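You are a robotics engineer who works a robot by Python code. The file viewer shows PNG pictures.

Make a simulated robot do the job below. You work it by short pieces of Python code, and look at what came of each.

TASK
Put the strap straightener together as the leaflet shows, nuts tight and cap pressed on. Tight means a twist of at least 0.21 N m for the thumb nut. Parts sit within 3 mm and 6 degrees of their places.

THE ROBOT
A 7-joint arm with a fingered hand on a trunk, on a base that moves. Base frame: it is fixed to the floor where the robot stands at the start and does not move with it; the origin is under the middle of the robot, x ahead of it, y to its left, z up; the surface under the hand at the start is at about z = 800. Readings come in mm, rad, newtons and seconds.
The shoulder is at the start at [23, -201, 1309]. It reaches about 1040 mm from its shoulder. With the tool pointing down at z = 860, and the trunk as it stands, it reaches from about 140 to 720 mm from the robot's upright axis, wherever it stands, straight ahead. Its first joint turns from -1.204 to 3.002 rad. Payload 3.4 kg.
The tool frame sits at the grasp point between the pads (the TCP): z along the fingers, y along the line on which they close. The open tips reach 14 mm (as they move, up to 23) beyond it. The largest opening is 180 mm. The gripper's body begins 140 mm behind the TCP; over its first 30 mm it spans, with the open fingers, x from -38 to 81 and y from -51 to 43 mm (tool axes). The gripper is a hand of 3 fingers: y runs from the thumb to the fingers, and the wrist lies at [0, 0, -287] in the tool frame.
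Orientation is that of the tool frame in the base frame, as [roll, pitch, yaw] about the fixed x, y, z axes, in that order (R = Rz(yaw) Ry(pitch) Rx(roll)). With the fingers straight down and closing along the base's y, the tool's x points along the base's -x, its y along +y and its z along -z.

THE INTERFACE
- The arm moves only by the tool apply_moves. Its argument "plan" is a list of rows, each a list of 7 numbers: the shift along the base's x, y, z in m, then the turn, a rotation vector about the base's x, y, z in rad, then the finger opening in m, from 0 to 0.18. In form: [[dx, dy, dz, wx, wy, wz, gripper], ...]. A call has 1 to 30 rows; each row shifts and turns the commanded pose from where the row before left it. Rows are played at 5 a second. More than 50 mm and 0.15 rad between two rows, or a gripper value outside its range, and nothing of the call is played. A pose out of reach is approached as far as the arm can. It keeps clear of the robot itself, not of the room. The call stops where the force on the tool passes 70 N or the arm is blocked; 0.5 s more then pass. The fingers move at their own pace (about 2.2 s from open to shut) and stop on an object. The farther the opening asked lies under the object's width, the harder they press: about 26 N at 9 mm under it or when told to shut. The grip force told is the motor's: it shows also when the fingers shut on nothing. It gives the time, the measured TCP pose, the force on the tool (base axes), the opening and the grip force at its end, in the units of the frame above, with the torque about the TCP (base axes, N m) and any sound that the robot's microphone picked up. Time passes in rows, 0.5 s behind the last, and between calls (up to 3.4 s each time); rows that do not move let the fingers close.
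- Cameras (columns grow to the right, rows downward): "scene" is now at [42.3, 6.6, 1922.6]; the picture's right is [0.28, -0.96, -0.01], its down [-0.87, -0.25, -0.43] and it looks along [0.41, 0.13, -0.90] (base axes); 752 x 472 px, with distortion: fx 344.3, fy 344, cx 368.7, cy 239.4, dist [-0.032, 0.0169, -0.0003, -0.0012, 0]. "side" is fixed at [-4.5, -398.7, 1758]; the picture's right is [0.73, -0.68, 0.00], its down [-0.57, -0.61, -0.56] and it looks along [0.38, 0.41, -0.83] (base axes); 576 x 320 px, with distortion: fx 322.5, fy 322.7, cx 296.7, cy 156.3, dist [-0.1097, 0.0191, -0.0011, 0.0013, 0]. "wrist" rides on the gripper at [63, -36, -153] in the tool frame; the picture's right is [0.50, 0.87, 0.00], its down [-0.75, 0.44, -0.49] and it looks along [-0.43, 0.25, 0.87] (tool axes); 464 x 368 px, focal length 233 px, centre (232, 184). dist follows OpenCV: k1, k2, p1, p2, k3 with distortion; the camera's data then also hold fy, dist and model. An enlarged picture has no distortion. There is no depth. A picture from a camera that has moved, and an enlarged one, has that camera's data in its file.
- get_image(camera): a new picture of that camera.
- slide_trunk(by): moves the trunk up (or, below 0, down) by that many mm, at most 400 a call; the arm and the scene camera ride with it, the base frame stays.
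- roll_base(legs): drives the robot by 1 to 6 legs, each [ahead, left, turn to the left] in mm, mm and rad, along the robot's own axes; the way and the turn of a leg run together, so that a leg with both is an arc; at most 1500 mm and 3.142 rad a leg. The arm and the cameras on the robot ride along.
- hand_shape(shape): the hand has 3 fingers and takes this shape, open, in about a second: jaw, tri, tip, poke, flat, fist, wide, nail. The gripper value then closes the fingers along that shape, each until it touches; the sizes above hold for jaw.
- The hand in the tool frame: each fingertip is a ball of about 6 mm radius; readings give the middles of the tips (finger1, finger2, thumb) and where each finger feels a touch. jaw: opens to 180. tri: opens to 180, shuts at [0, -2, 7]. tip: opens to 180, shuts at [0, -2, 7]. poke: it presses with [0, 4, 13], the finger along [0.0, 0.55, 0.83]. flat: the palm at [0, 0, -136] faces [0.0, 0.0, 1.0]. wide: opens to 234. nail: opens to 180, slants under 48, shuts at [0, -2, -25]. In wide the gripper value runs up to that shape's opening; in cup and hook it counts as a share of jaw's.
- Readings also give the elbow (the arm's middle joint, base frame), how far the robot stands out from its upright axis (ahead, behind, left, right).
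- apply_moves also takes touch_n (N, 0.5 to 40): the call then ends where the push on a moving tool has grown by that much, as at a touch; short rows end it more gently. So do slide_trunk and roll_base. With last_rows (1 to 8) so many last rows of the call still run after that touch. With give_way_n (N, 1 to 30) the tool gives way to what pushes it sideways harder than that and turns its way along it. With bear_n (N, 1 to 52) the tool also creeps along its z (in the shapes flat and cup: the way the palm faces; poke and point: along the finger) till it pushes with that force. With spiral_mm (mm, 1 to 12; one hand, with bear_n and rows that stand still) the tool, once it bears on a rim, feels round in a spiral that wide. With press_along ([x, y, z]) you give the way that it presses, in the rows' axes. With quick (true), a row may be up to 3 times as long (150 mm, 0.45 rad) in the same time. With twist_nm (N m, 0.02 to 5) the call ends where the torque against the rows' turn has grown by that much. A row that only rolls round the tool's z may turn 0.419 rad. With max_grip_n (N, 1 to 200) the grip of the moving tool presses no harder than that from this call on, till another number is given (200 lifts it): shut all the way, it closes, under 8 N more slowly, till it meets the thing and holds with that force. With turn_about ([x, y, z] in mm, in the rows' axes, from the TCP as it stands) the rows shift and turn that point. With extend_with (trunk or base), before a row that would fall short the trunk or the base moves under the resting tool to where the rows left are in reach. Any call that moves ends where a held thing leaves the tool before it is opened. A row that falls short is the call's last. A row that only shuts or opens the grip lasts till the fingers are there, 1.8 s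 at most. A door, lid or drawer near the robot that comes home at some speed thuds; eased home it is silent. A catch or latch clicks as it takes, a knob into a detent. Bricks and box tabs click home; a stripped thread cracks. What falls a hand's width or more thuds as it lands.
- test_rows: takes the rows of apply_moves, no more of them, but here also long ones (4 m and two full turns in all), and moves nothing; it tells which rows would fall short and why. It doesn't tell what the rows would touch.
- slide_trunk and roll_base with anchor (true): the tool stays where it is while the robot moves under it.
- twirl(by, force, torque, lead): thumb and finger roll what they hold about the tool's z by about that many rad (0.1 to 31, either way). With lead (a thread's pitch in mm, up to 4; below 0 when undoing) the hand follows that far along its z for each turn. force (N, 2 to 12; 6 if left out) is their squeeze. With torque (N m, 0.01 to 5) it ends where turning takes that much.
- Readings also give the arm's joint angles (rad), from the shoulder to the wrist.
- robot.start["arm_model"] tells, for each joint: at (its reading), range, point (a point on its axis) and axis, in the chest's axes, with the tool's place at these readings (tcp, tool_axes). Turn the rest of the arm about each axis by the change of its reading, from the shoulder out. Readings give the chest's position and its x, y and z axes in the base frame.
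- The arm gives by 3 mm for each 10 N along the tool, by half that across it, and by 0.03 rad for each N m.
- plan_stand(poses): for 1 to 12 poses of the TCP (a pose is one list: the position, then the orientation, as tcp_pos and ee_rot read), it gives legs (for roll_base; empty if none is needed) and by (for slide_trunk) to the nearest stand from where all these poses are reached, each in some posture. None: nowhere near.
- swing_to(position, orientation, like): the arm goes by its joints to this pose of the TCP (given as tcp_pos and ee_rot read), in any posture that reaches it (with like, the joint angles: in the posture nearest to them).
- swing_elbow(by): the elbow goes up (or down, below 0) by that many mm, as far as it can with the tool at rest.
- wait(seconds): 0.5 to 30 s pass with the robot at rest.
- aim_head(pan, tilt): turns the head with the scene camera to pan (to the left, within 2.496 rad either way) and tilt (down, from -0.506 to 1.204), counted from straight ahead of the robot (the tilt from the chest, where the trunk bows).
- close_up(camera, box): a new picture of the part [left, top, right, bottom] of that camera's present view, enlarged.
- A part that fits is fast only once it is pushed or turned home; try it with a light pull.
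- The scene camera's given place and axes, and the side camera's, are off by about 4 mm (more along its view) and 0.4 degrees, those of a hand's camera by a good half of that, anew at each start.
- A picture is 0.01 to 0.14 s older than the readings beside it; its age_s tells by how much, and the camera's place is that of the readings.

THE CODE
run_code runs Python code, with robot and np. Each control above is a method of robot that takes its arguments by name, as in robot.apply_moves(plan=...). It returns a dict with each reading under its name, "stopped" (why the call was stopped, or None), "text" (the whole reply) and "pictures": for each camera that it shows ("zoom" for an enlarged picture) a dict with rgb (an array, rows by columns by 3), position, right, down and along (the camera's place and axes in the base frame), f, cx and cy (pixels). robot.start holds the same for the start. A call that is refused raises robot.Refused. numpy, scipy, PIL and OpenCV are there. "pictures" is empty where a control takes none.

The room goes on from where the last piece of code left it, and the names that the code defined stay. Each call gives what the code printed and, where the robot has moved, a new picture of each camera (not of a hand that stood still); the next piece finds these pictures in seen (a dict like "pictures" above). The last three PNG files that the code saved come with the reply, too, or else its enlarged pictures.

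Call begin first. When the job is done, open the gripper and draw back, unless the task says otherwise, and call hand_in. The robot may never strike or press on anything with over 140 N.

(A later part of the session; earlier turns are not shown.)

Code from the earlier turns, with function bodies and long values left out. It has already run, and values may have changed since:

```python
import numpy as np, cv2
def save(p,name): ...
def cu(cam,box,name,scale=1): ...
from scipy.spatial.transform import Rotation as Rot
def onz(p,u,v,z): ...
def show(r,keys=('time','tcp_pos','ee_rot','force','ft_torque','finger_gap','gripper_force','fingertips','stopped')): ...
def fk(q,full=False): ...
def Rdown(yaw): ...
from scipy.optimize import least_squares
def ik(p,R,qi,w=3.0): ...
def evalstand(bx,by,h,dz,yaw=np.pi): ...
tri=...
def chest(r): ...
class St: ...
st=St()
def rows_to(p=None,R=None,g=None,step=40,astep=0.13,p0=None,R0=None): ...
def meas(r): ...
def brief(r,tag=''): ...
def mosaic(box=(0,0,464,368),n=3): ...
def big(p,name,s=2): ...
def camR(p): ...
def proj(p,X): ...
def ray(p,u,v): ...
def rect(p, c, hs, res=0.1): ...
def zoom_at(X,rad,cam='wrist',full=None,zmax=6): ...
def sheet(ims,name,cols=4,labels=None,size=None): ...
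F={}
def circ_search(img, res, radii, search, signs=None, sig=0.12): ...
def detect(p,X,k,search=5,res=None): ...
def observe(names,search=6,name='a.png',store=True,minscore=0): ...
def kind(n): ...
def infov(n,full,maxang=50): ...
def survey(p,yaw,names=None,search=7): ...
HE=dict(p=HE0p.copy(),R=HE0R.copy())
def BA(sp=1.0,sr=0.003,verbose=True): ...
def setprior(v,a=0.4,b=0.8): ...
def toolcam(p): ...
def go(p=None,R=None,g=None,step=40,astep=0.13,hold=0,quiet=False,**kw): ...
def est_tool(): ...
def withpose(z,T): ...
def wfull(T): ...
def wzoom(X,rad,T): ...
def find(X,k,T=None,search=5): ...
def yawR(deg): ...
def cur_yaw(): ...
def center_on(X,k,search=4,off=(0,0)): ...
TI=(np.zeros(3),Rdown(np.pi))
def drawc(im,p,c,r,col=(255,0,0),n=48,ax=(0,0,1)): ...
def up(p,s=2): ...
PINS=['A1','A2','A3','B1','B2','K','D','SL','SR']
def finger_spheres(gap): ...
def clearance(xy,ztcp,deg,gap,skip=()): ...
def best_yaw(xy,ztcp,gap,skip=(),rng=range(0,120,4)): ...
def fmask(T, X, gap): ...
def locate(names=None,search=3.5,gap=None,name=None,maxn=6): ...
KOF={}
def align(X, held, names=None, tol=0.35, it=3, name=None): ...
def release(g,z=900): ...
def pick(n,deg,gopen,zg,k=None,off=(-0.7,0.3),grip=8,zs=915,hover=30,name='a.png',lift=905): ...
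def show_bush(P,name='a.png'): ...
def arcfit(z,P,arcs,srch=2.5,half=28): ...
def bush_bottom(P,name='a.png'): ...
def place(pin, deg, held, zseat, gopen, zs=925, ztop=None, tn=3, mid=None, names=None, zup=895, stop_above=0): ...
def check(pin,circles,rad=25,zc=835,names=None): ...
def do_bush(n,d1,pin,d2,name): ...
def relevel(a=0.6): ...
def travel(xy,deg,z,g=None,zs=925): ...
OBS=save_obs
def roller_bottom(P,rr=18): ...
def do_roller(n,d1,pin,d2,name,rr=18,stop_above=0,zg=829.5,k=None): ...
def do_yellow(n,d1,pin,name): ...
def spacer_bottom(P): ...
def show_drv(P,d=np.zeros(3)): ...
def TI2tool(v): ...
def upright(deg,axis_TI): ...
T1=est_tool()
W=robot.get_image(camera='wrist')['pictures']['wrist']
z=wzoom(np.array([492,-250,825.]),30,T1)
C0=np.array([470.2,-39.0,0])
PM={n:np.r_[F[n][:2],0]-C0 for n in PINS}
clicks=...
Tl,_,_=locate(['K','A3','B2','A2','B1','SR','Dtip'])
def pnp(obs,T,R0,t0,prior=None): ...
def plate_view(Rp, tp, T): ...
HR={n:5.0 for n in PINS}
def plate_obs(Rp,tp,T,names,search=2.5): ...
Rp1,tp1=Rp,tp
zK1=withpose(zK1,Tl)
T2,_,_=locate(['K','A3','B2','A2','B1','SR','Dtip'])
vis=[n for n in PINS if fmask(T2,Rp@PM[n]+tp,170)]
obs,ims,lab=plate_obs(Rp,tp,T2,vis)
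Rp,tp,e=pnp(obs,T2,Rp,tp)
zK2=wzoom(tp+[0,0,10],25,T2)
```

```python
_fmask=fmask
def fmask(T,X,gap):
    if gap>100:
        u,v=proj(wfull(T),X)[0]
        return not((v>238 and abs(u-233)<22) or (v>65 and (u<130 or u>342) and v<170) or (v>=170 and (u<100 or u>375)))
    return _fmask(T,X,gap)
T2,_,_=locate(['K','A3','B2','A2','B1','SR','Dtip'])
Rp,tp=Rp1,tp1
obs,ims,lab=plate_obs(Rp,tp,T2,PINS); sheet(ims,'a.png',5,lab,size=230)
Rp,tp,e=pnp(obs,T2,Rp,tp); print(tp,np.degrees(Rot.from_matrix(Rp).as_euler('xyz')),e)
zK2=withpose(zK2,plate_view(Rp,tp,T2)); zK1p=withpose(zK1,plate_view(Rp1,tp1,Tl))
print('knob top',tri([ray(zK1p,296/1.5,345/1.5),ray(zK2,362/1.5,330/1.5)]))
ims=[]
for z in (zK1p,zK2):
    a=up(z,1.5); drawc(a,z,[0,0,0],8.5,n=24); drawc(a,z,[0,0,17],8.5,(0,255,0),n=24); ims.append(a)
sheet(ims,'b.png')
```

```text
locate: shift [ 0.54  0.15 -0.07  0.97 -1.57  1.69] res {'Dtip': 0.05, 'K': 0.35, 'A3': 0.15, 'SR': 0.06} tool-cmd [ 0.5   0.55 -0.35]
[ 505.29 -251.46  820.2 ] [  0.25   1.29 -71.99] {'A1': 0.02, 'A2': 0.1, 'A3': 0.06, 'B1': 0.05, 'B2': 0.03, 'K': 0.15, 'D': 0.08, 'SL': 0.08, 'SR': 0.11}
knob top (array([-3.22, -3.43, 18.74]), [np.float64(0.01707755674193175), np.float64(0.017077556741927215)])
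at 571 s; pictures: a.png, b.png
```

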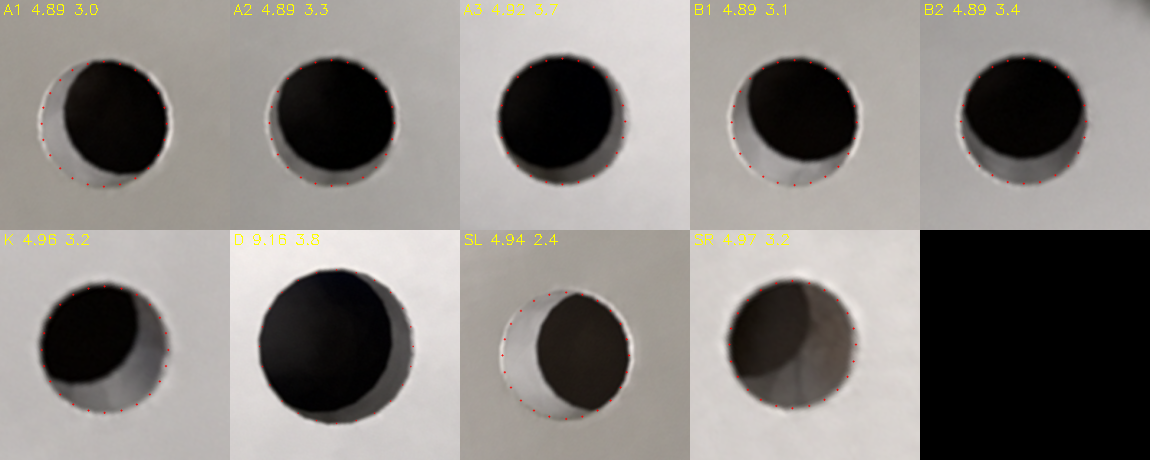

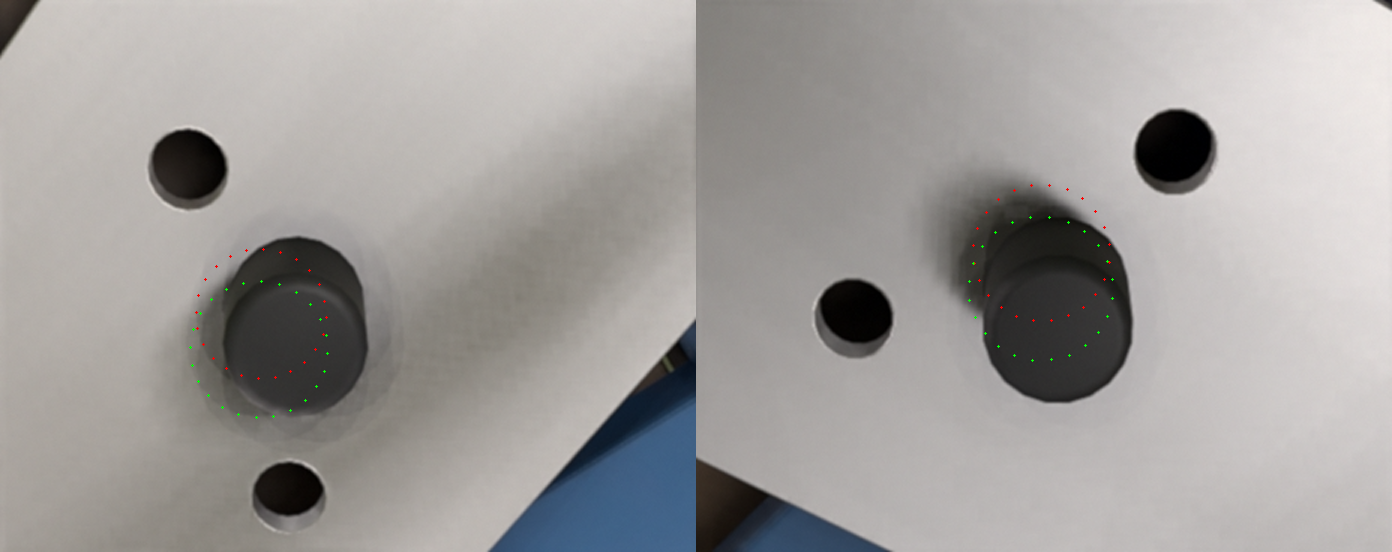

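```python
KN=np.array([-3.2,-3.4,18.7])
kw=Rp@KN+tp; print(kw)
travel(kw,30,930,g=0.038,zs=930)
travel(kw,-52,870,g=0.038,zs=930)
def plate_in_tool(Rp,tp,names=None,name=None,search=2.5,T=None,prior=None):
    T=T or est_tool(); f=wfull(T); gap=st.r['finger_gap']
    vis=[n for n in (names or PINS) if fmask(T,Rp@PM[n]+tp,gap) and 10<proj(f,Rp@PM[n]+tp)[0,0]<454 and 10<proj(f,Rp@PM[n]+tp)[0,1]<358]
    obs,ims,lab=plate_obs(Rp,tp,T,vis,search)
    if name: sheet(ims,name,6,lab,size=200)
    Rp,tp,e=pnp(obs,T,Rp,tp,prior); print('  plate',tp,np.degrees(Rot.from_matrix(Rp).as_euler('xyz')),e)
    return Rp,tp,T
Rp,tp,T=plate_in_tool(Rp,tp,name='a.png',prior=[3,3,1,5,5,5])
e=T[1].T@(Rp@KN+tp-T[0]); print(e)
d=T[1]@np.array([e[0]+0.3,e[1]-0.5,0]); d[2]=0
go(st.p+d); go([st.p[0],st.p[1],837.5],step=5,touch_n=3,hold=2)
Rp,tp,T=plate_in_tool(Rp,tp,name='b.png',prior=[3,3,1,5,5,5])
e=T[1].T@(Rp@KN+tp-T[0]); print(e)
big(wzoom(np.array([0,0,-8.]),30,TI),'c.png',1.5)
```

```text
[ 501.13 -249.89  838.95]
 t 574.6 cmd [ 501.13 -249.89  930.  ] meas-cmd [ 0.77  1.59 -2.2 ] dR(mrad) [ 3.24 -0.44 -2.  ] F [0.03, -0.06, 0.07] gap 37.8 gf 0.0 
 t 578.8 cmd [ 501.13 -249.89  870.  ] meas-cmd [ 0.77  0.69 -2.  ] dR(mrad) [1.11 6.7  0.99] F [0.29, 0.26, -0.2] gap 37.8 gf 0.1 
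  plate [ 504.78 -251.82  820.1 ] [  0.32   1.42 -72.08] {'A1': 0.21, 'B1': 0.07, 'K': 0.01, 'D': 0.0, 'SL': 0.07}
[-0.14 -0.96 30.35]
 t 579.6 cmd [ 499.88 -250.67  870.  ] meas-cmd [ 1.12  1.27 -2.8 ] dR(mrad) [1.11 6.7  0.99] F [-0.1, 0.0, 0.1] gap 37.8 gf 0.1 
 t 581.9 cmd [ 499.88 -250.67  837.5 ] meas-cmd [ 0.42  0.67 -1.  ] dR(mrad) [1.11 6.7  0.99] F [-0.28, -0.04, 0.04] gap 37.8 gf 0.1 
  plate [ 504.19 -251.57  820.06] [  0.23   1.42 -72.08] {'A1': 0.05, 'B1': 0.02, 'K': 0.03, 'D': 0.03, 'SL': 0.04}
[ 0.3   0.21 -1.72]
at 582 s; pictures: scene, wrist, side, a.png, b.png, c.png
```

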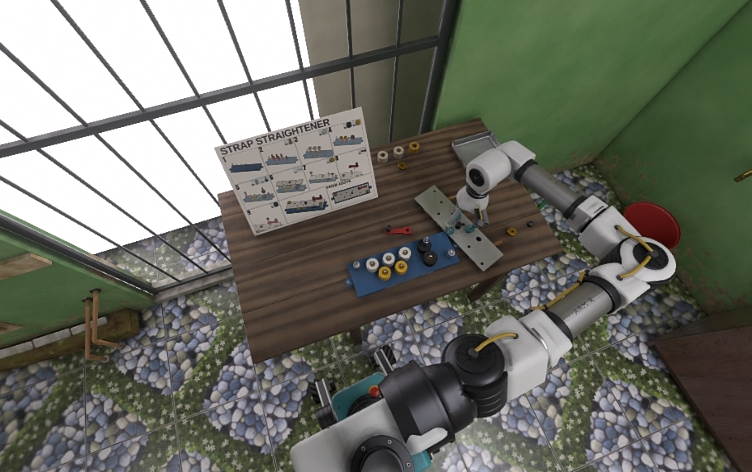

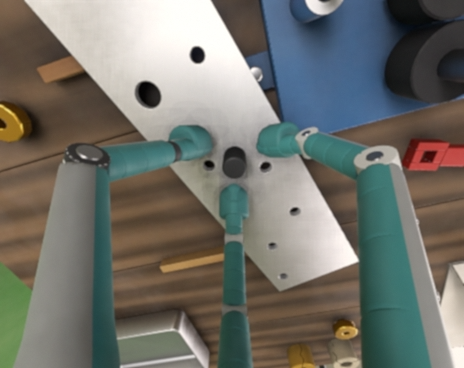

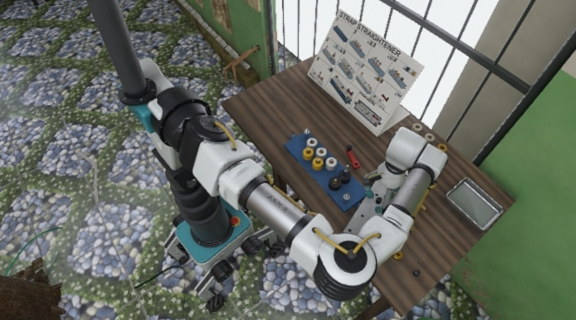

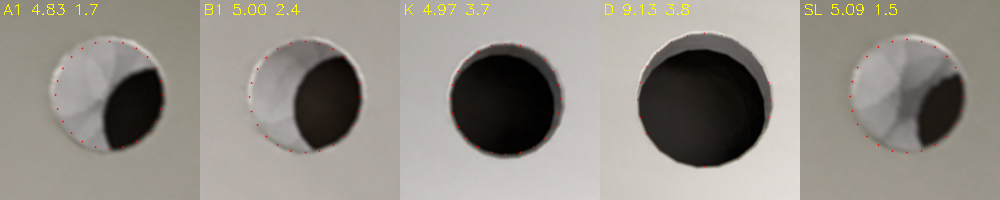

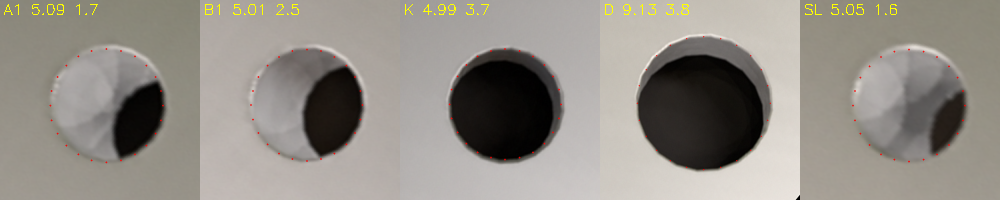

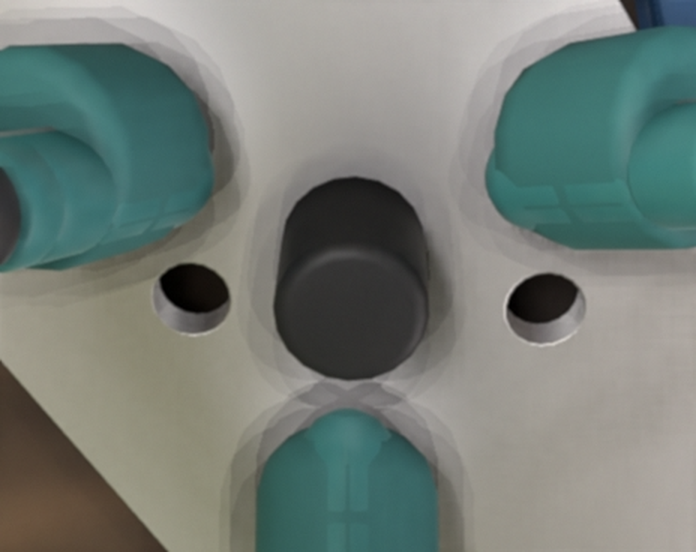

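```python
r=go(g=0.0,hold=3,max_grip_n=6); r=go(hold=4,max_grip_n=26); print(r.get('touch'))
Rp,tp,T=plate_in_tool(Rp,tp,prior=[3,3,1,20,20,20])
Rrel=T[1].T@Rp; trel=T[1].T@(tp-T[0])
go(st.p+[0,0,8],step=1.5,hold=4); print(st.r['ft_torque'],st.r.get('touch'))
def held_plate(name=None,search=3.0,prior=[3,3,1.5,40,40,40]):
    global Rrel,trel
    T=est_tool()
    Rp,tp,T=plate_in_tool(T[1]@Rrel,T[0]+T[1]@trel,name=name,search=search,prior=prior,T=T)
    Rrel=T[1].T@Rp; trel=T[1].T@(tp-T[0]); print('  rel',trel,np.degrees(Rot.from_matrix(Rdown(np.pi)@Rrel).as_euler('xyz')))
    return Rp,tp
Rp,tp=held_plate('a.png')
big(zoom_at(st.p+[0,0,-15],170,'scene'),'c.png',1.2)
```

```text
t 583.8 cmd [ 499.88 -250.67  837.5 ] meas-cmd [ 0.42  0.47 -1.  ] dR(mrad) [1.11 6.7  0.99] F [0.15, -0.47, 0.03] gap 12.6 gf 4.4 
 t 585.4 cmd [ 499.88 -250.67  837.5 ] meas-cmd [ 0.52 -0.53 -0.8 ] dR(mrad) [1.11 6.7  0.99] F [-0.44, -0.88, -0.01] gap 13.7 gf 17.9 
[[8.2, 5.2, 6.9], [-8.6, 4.9, 7.1], [0.2, -7.9, 6.1]]
  plate [ 504.51 -251.36  820.72] [  0.15   1.48 -72.18] {'A1': 0.09, 'B1': 0.03, 'K': 0.04, 'D': 0.03, 'SL': 0.06}
 t 587.6 cmd [ 499.88 -250.67  845.5 ] meas-cmd [1.02 0.67 1.3 ] dR(mrad) [0.49 7.49 0.99] F [0.41, -0.04, -4.58] gap 13.8 gf 26.4 
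[0.01, 0.03, -0.01] [[7.5, 5.9, 6.6], [-6.2, 5.4, 7.3], [0.1, -7.1, 5.8]]
  plate [ 504.28 -250.76  829.12] [ -1.8   -4.56 -70.96] {'A1': 0.82, 'B1': 0.65, 'K': 0.08, 'D': 0.39, 'SL': 0.44}
  rel [-2.81  3.   16.88] [ -1.48  -4.7  -19.03]
at 588 s; pictures: scene, wrist, side, a.png, c.png
```

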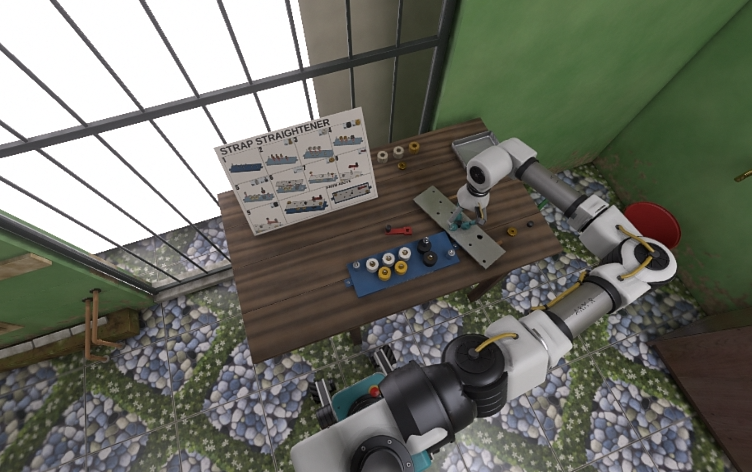

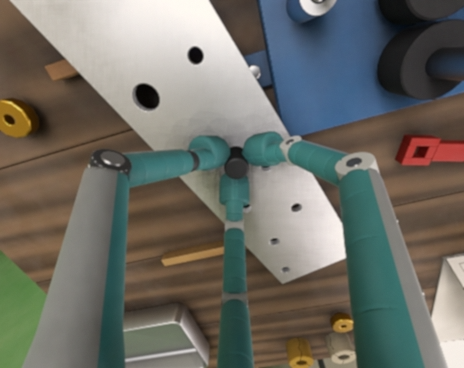

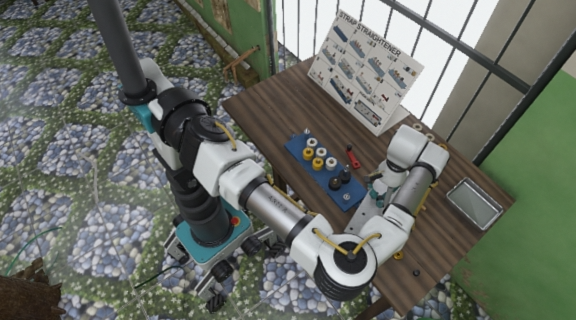

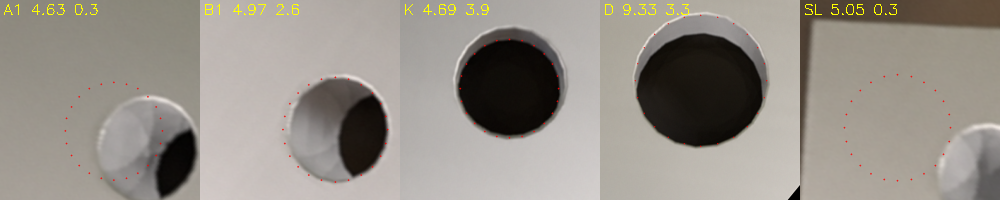

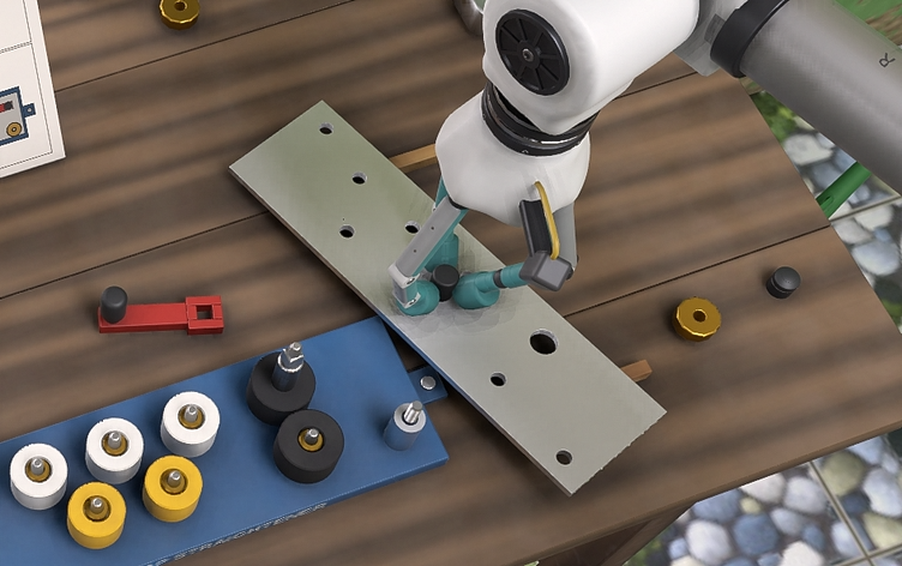

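```python
Rp,tp=held_plate(search=9,prior=[3,3,1.5,200,200,200])
Rp,tp=held_plate('a.png',search=3,prior=[3,3,1.5,200,200,200])
r=robot.wait(seconds=3); st.r=r; print(r['force'],r.get('mean force'),r['ft_torque'],r.get('touch'))
Rp,tp=held_plate('b.png',search=3,prior=[3,3,1.5,200,200,200])
big(wzoom(np.array([0,0,-8.]),30,TI),'c.png',1.5)
```

```text
plate [ 504.43 -250.23  829.7 ] [ -3.34   0.45 -71.08] {'A1': 0.04, 'B1': 0.38, 'K': 0.15, 'D': 0.07, 'SL': 0.08}
  rel [-2.48  3.44 16.3 ] [ -3.03   0.31 -19.12]
  plate [ 504.44 -250.49  829.29] [ -2.98   1.75 -70.91] {'A1': 0.04, 'B1': 0.04, 'K': 0.03, 'D': 0.02, 'SL': 0.04}
  rel [-2.7   3.29 16.7 ] [ -2.67   1.61 -18.95]
[-0.7, 0.4, -4.7] [0.09, -0.14, -4.49] [-0.01, 0.02, -0.03] [[7.7, 6.3, 6.6], [-7.4, 4.8, 6.9], [-0.3, -6.9, 6.7]]
  plate [ 503.83 -250.9   828.92] [ -2.64   1.8  -70.92] {'A1': 0.07, 'B1': 0.03, 'K': 0.03, 'D': 0.02, 'SL': 0.06}
  rel [-2.73  3.24 16.67] [ -2.36   1.65 -18.96]
at 591 s; pictures: scene, wrist, side, a.png, b.png, c.png
```

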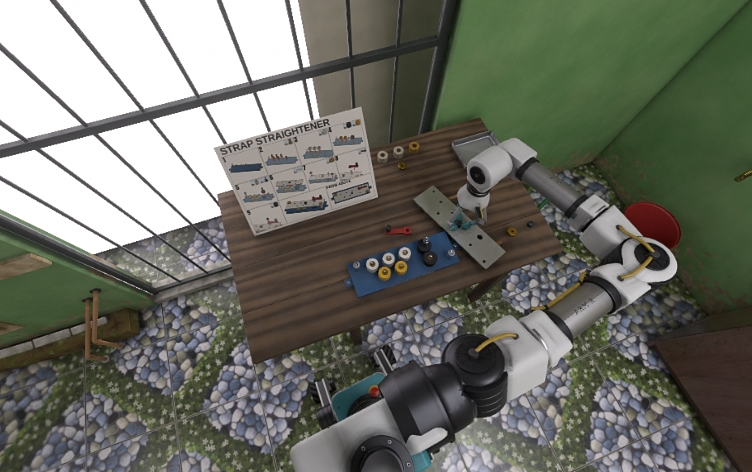

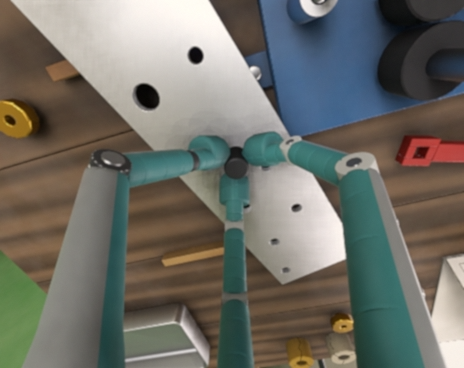

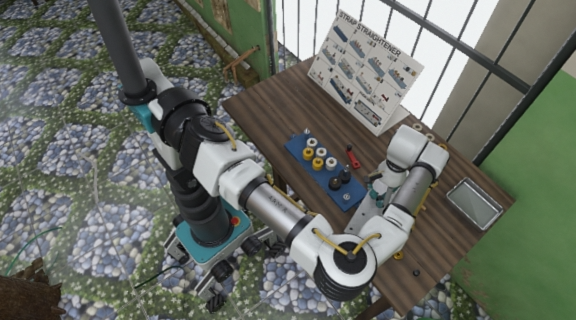

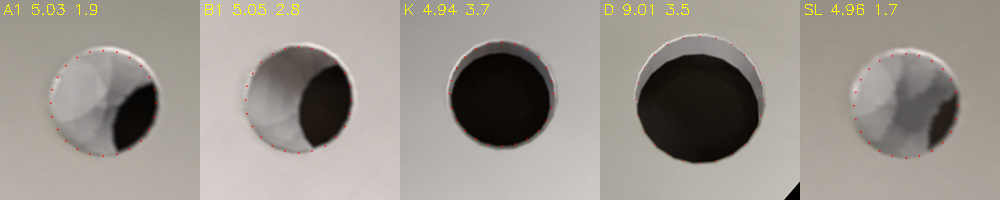

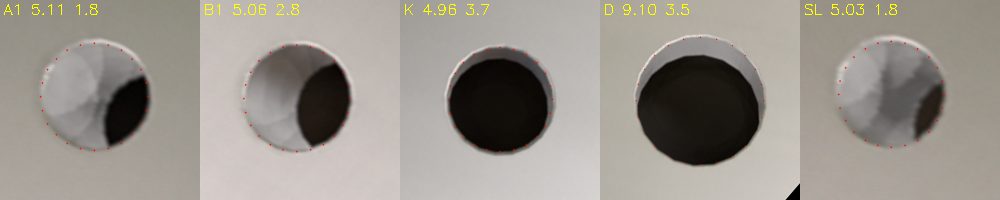

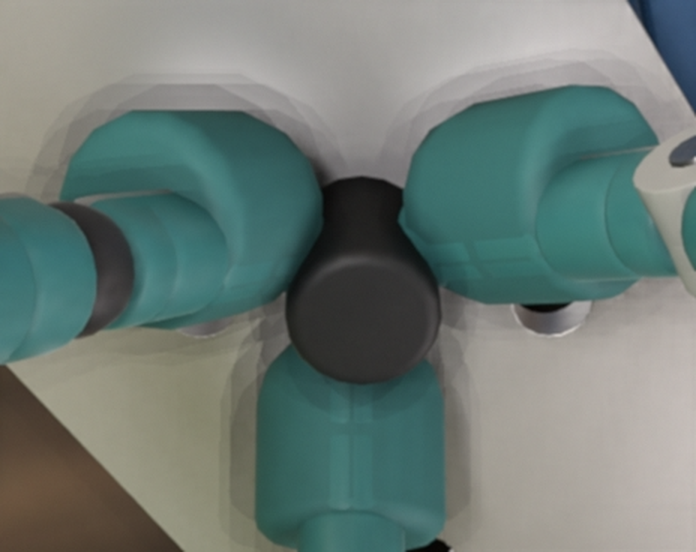

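```python
def level_R(yawdeg):
    # tool orientation that puts the held plate level, turned by yawdeg from its final direction
    return Rot.from_euler('z',np.radians(yawdeg)).as_matrix()@Rrel.T
go(st.p+[0,0,20],step=3,hold=1,quiet=True)
relevel(); go([st.p[0],st.p[1],940],level_R(-71),step=5,astep=0.01,hold=5)
Rp,tp=held_plate('a.png',search=5,prior=[3,3,1.5,200,200,200])
r=robot.wait(seconds=1.3); st.r=r
Rp,tp=held_plate(search=3,prior=[3,3,1.5,200,200,200])
print(st.r['gripper_force'],st.r.get('touch'))
```

```text
t 596.3 cmd [ 499.88 -250.67  940.  ] meas-cmd [1.12 1.87 0.2 ] dR(mrad) [-6.96  3.51  4.61] F [-0.01, 0.16, -4.36] gap 13.6 gf 25.8 
  plate [ 505.16 -250.38  923.39] [ -0.02   0.32 -70.29] {'A1': 0.04, 'B1': 0.05, 'K': 0.01, 'D': 0.01, 'SL': 0.03}
  rel [-2.62  3.12 16.9 ] [ -2.11   2.24 -18.48]
  plate [ 505.07 -250.37  923.39] [  0.05   0.3  -70.25] {'A1': 0.04, 'B1': 0.04, 'K': 0.04, 'D': 0.05, 'SL': 0.02}
  rel [-2.58  3.08 16.85] [ -2.04   2.23 -18.44]
26.5 [[7.9, 4.8, 5.6], [-7.3, 5.2, 6.4], [-0.1, -8.6, 4.9]]
at 598 s; pictures: scene, wrist, side, a.png
```

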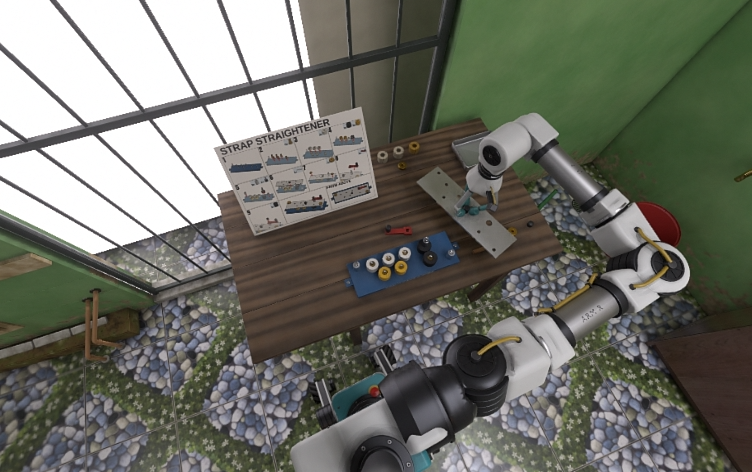

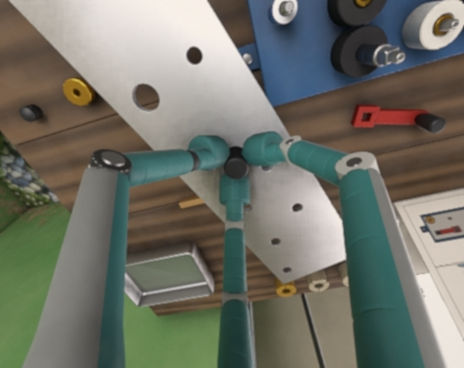

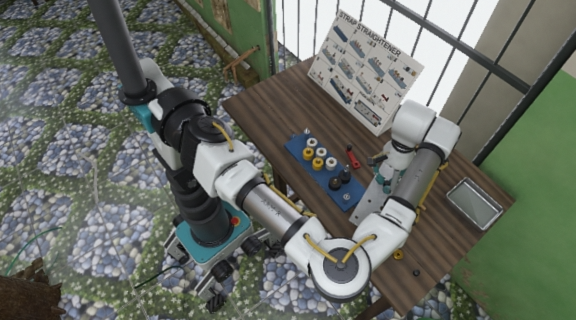

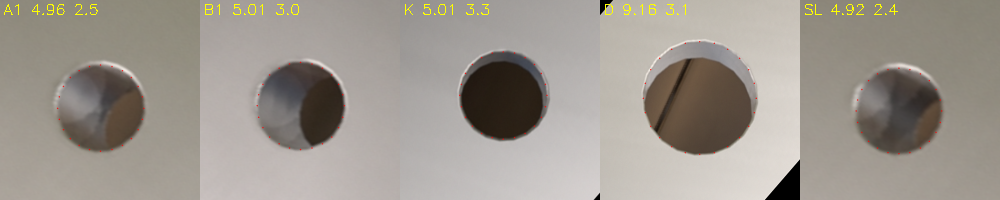

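```python
def plate_goal(z,dx=0,dy=0):
    R=Rrel.T; return np.array([C0[0]+dx,C0[1]+dy,z])-R@trel,R
p,R=plate_goal(924,70,0)
rows,_,_,_=rows_to(p,R,step=6,astep=0.028)
n=len(rows); w=np.sin(np.linspace(0,np.pi,n+14)[1:-1])**0.7; w/=w.sum()
tot=np.array(rows).sum(0)[:6]; rows=[[float(x) for x in tot*k]+[0.0] for k in w]; print(len(rows))
def play(rows,**kw):
    for i in range(0,len(rows),30):
        r=robot.apply_moves(plan=rows[i:i+30],**kw)
        if r['stopped']: print(r['text']); break
    st.r=r; return r
r=play(rows+[[0,0,0,0,0,0,0.]]*3); st.p=p; st.R=R; brief(r)
Rp,tp=held_plate('a.png',search=5,prior=[3,3,1.5,200,200,200])
T,ims,lab=locate(['B1','B2','K','A3','A2','Dtip','SR'],name='b.png')
```

```text
56
 t 609.9 cmd [538.07 -43.33 940.64] meas-cmd [0.13 0.93 0.06] dR(mrad) [-0.94 -0.2  -0.11] F [-0.06, 0.2, -4.49] gap 13.5 gf 25.8 
  plate [540.48 -38.99 923.75] [1.24 1.1  0.02] {'A1': 0.02, 'B1': 0.01, 'K': 0.03, 'D': 0.03, 'SL': 0.01}
  rel [-2.68  2.67 17.12] [ -0.76   3.34 -18.45]
  locate: shift [ 1.07  0.96  1.05  1.04 -0.92 -2.07] res {'A3': 0.1, 'A2': 0.07, 'B2': 0.11, 'Dtip': 1.88, 'B1': 0.06} tool-cmd [1.12 1.33 1.07]
at 610 s; pictures: scene, wrist, side, a.png, b.png
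```

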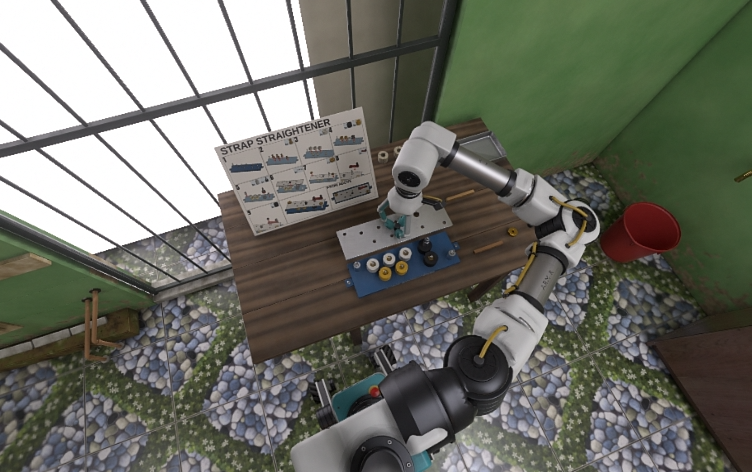

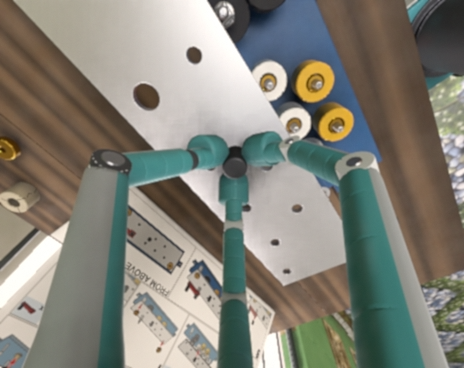

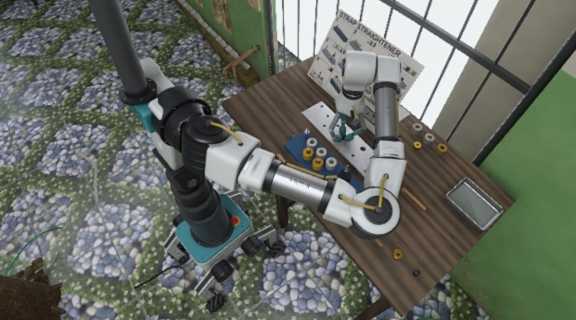

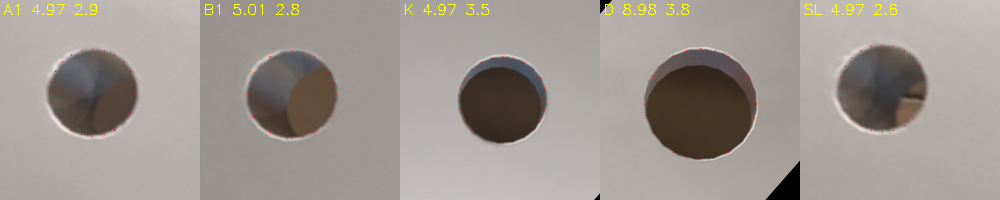

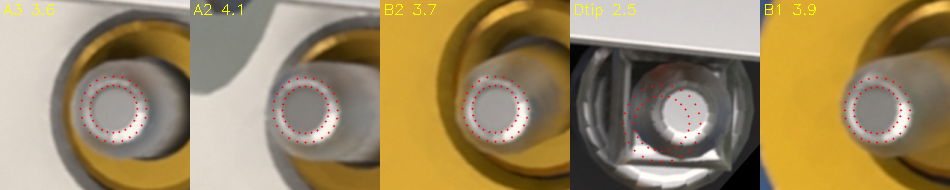

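```python
KOF['Dtip']=([1.93,2.9],[0,0])
T,ims,lab=locate(['B1','B2','K','A3','A2','Dtip','SR'])
def move_plate(T,z,dx=0,dy=0,step=5,astep=0.01,hold=3,**kw):
    # T is the true tool pose now; command the difference to the wanted one
    pg,Rg=plate_goal(z,dx,dy)
    return go(st.p+(pg-T[0]),Rg@T[1].T@st.R,step=step,astep=astep,hold=hold,**kw)
def remember(T):
    st.dp=T[0]-st.p; st.dR=T[1]@st.R.T
def pred_tool(): return st.p+st.dp, st.dR@st.R
remember(T)
move_plate(T,915,0,0,step=6)
Rp,tp=held_plate('a.png',search=4,prior=[3,3,1.5,200,200,200])
T=pred_tool(); print('pred plate',T[0]+T[1]@trel,np.degrees(Rot.from_matrix(T[1]@Rrel).as_euler('xyz')))
def through(T,names,name):
    ims=[]
    for n in names:
        X=F['Dtip'] if n=='D' else F[n]; Hh=T[0]+T[1]@(Rrel@PM[n]+trel)
        z=wzoom(Hh,14,T)
        if z is None: continue
        a=up(z,1); drawc(a,z,X,2 if n[0]!='S' else 3.2,n=16); drawc(a,z,Hh,HR[n],(0,255,0),n=16); ims.append(a)
    sheet(ims,name,3)
through(T,['D','K','B1'],'b.png')
big(zoom_at(np.array([470,-39,880.]),110,'scene'),'c.png',1.5)
```

```text
locate: shift [1.26 1.56 0.09 0.37 0.82 0.15] res {'A3': 0.16, 'A2': 0.01, 'B2': 0.04, 'Dtip': 0.11, 'B1': 0.08} tool-cmd [1.31 1.93 0.12]
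 t 613.5 cmd [466.2  -44.54 931.83] meas-cmd [ 1.5   1.44 -0.93] dR(mrad) [-1.29 -5.44 -0.36] F [0.16, -0.11, -4.37] gap 13.6 gf 26.0 
  plate [469.57 -40.33 914.51] [-0.11 -0.18 -0.02] {'A1': 0.03, 'B1': 0.01, 'K': 0.04, 'D': 0.04, 'SL': 0.01}
  rel [-2.68  2.71 17.14] [ -0.84   3.45 -18.45]
pred plate [470.19 -38.96 914.98] [-0.08  0.11  0.  ]
at 613 s; pictures: scene, wrist, side, a.png, b.png, c.png
```

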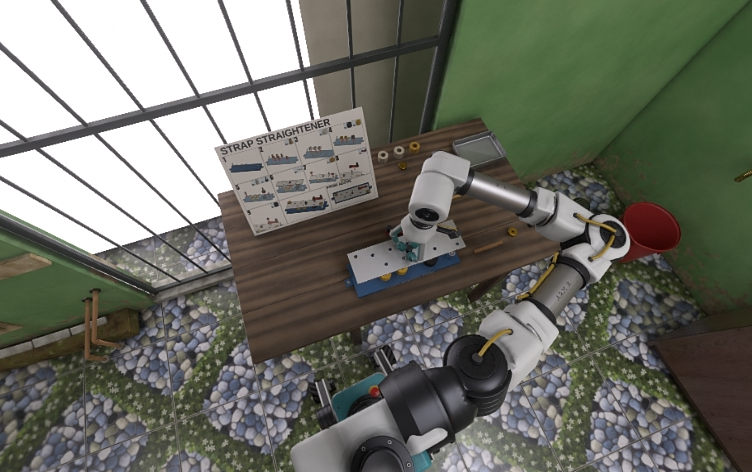

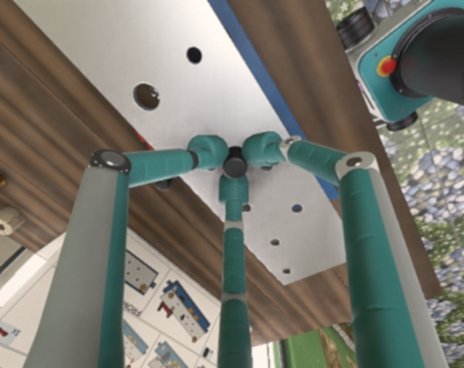

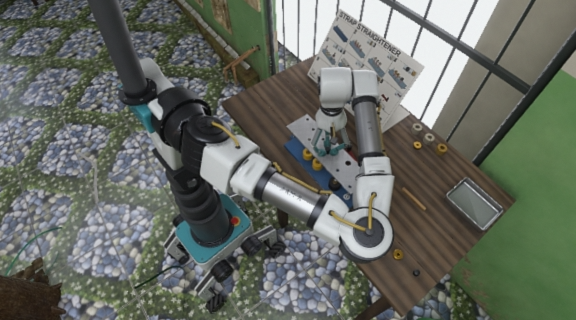

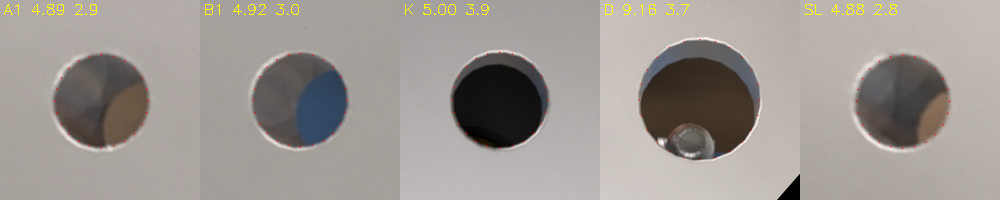

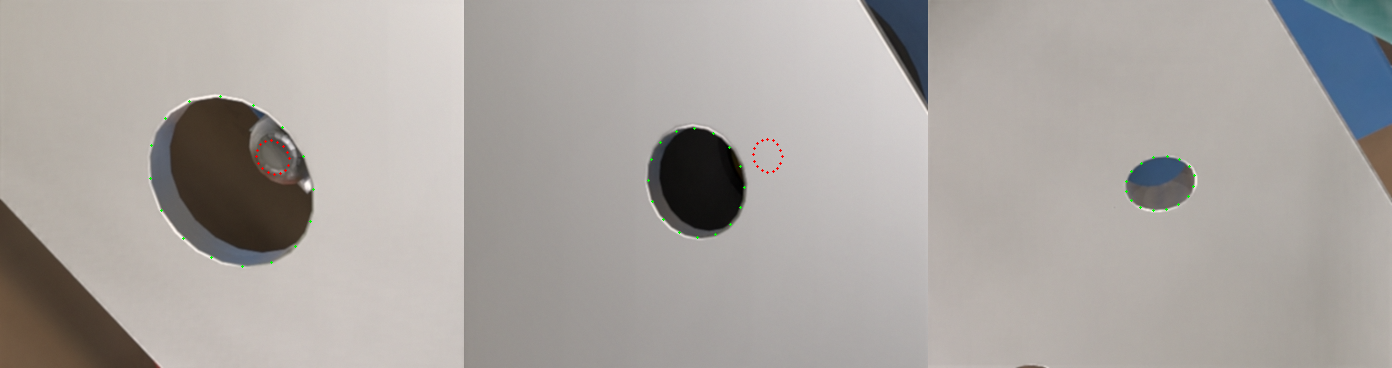

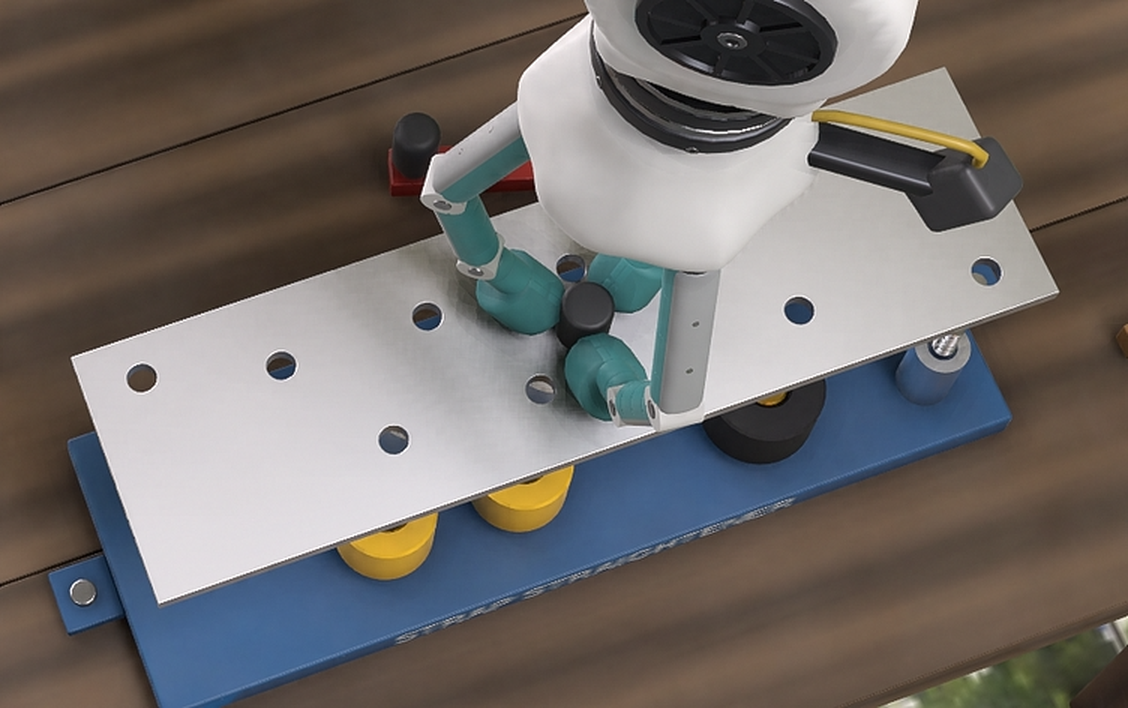

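```python
r=go(st.p+[0,0,-29],step=2.5,touch_n=3,hold=2)
Rp,tp=held_plate(search=3,prior=[3,3,1.5,200,200,200])
T=pred_tool(); print('pred plate',T[0]+T[1]@trel,np.degrees(Rot.from_matrix(T[1]@Rrel).as_euler('xyz')))
through(T,['D','K','B1'],'b.png')
for n in ('Dtip','K'):
    P,sc,s,im,z=find(F[n],KOF.get(n,'pin'),T,2); print(n,P-F[n],s)
big(zoom_at(np.array([470,-39,860.]),110,'scene'),'c.png',1.5)
```

```text
t 616.4 cmd [466.2  -44.54 902.83] meas-cmd [ 0.9   0.84 -0.03] dR(mrad) [-1.29 -5.44 -0.36] F [0.25, 0.37, -4.71] gap 13.6 gf 26.2 
  plate [469.31 -40.54 885.91] [-0.11 -0.22 -0.02] {'A1': 0.02, 'B1': 0.01, 'K': 0.04, 'D': 0.04, 'SL': 0.01}
  rel [-2.67  2.75 17.09] [ -0.84   3.41 -18.45]
pred plate [470.17 -38.93 886.03] [-0.07  0.07  0.  ]
Dtip [-0.08  0.22  0.  ] 4.086401397107998
K [ 0.79 -0.9   0.  ] 1.91836337248716
at 616 s; pictures: scene, wrist, side, b.png, c.png
```

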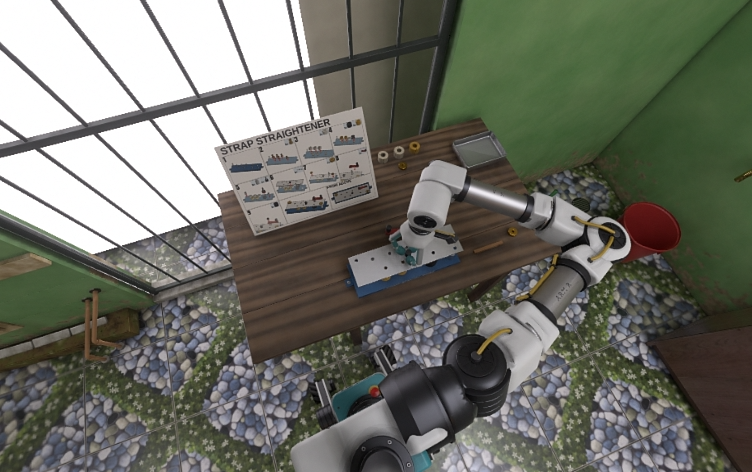

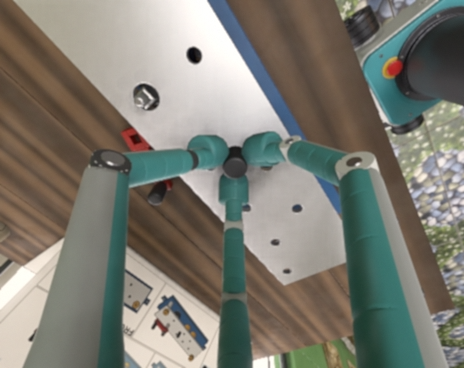

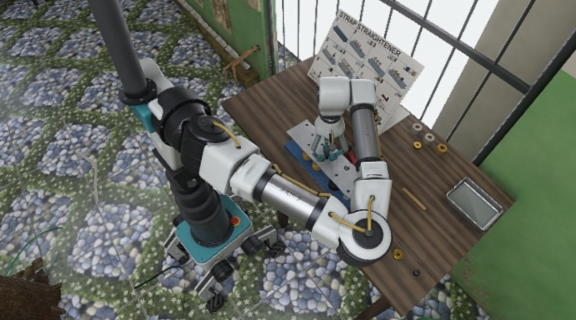

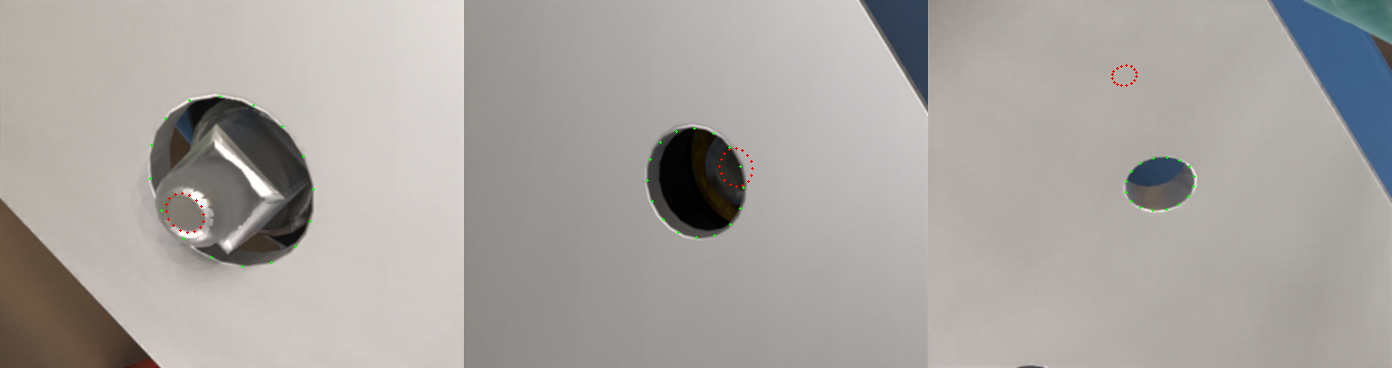

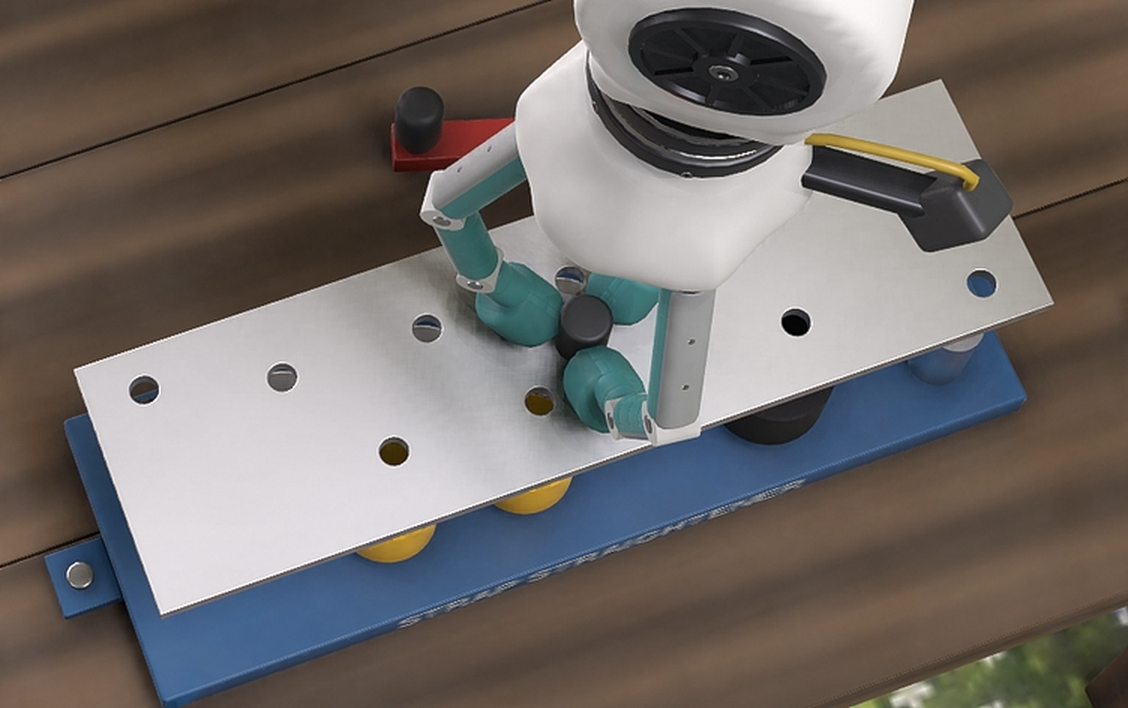

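```python
r=go(st.p+[0,0,-15],step=1.2,touch_n=2.5,hold=2)
Rp,tp=held_plate(search=3,prior=[3,3,1.5,200,200,200])
T=pred_tool(); print('pred plate',T[0]+T[1]@trel,np.degrees(Rot.from_matrix(T[1]@Rrel).as_euler('xyz')))
through(T,['D','K','SL'],'b.png')
sheet([zoom_at(F[n],15,'scene')['rgb'] for n in ('SL','SR')],'c.png')
```

```text
t 619.9 cmd [466.2  -44.54 887.83] meas-cmd [ 0.1   2.44 -1.03] dR(mrad) [-1.29 -5.44 -0.36] F [-0.03, 0.39, -4.32] gap 12.9 gf 25.6 
  plate [468.98 -39.92 870.54] [-0.06 -0.32  0.07] {'A1': 0.05, 'B1': 0.02, 'K': 0.07, 'D': 0.08, 'SL': 0.02}
  rel [-2.67  2.73 17.06] [ -0.78   3.31 -18.36]
pred plate [470.17 -38.95 871.06] [-0.02 -0.03  0.09]
at 620 s; pictures: scene, wrist, side, b.png, c.png
```

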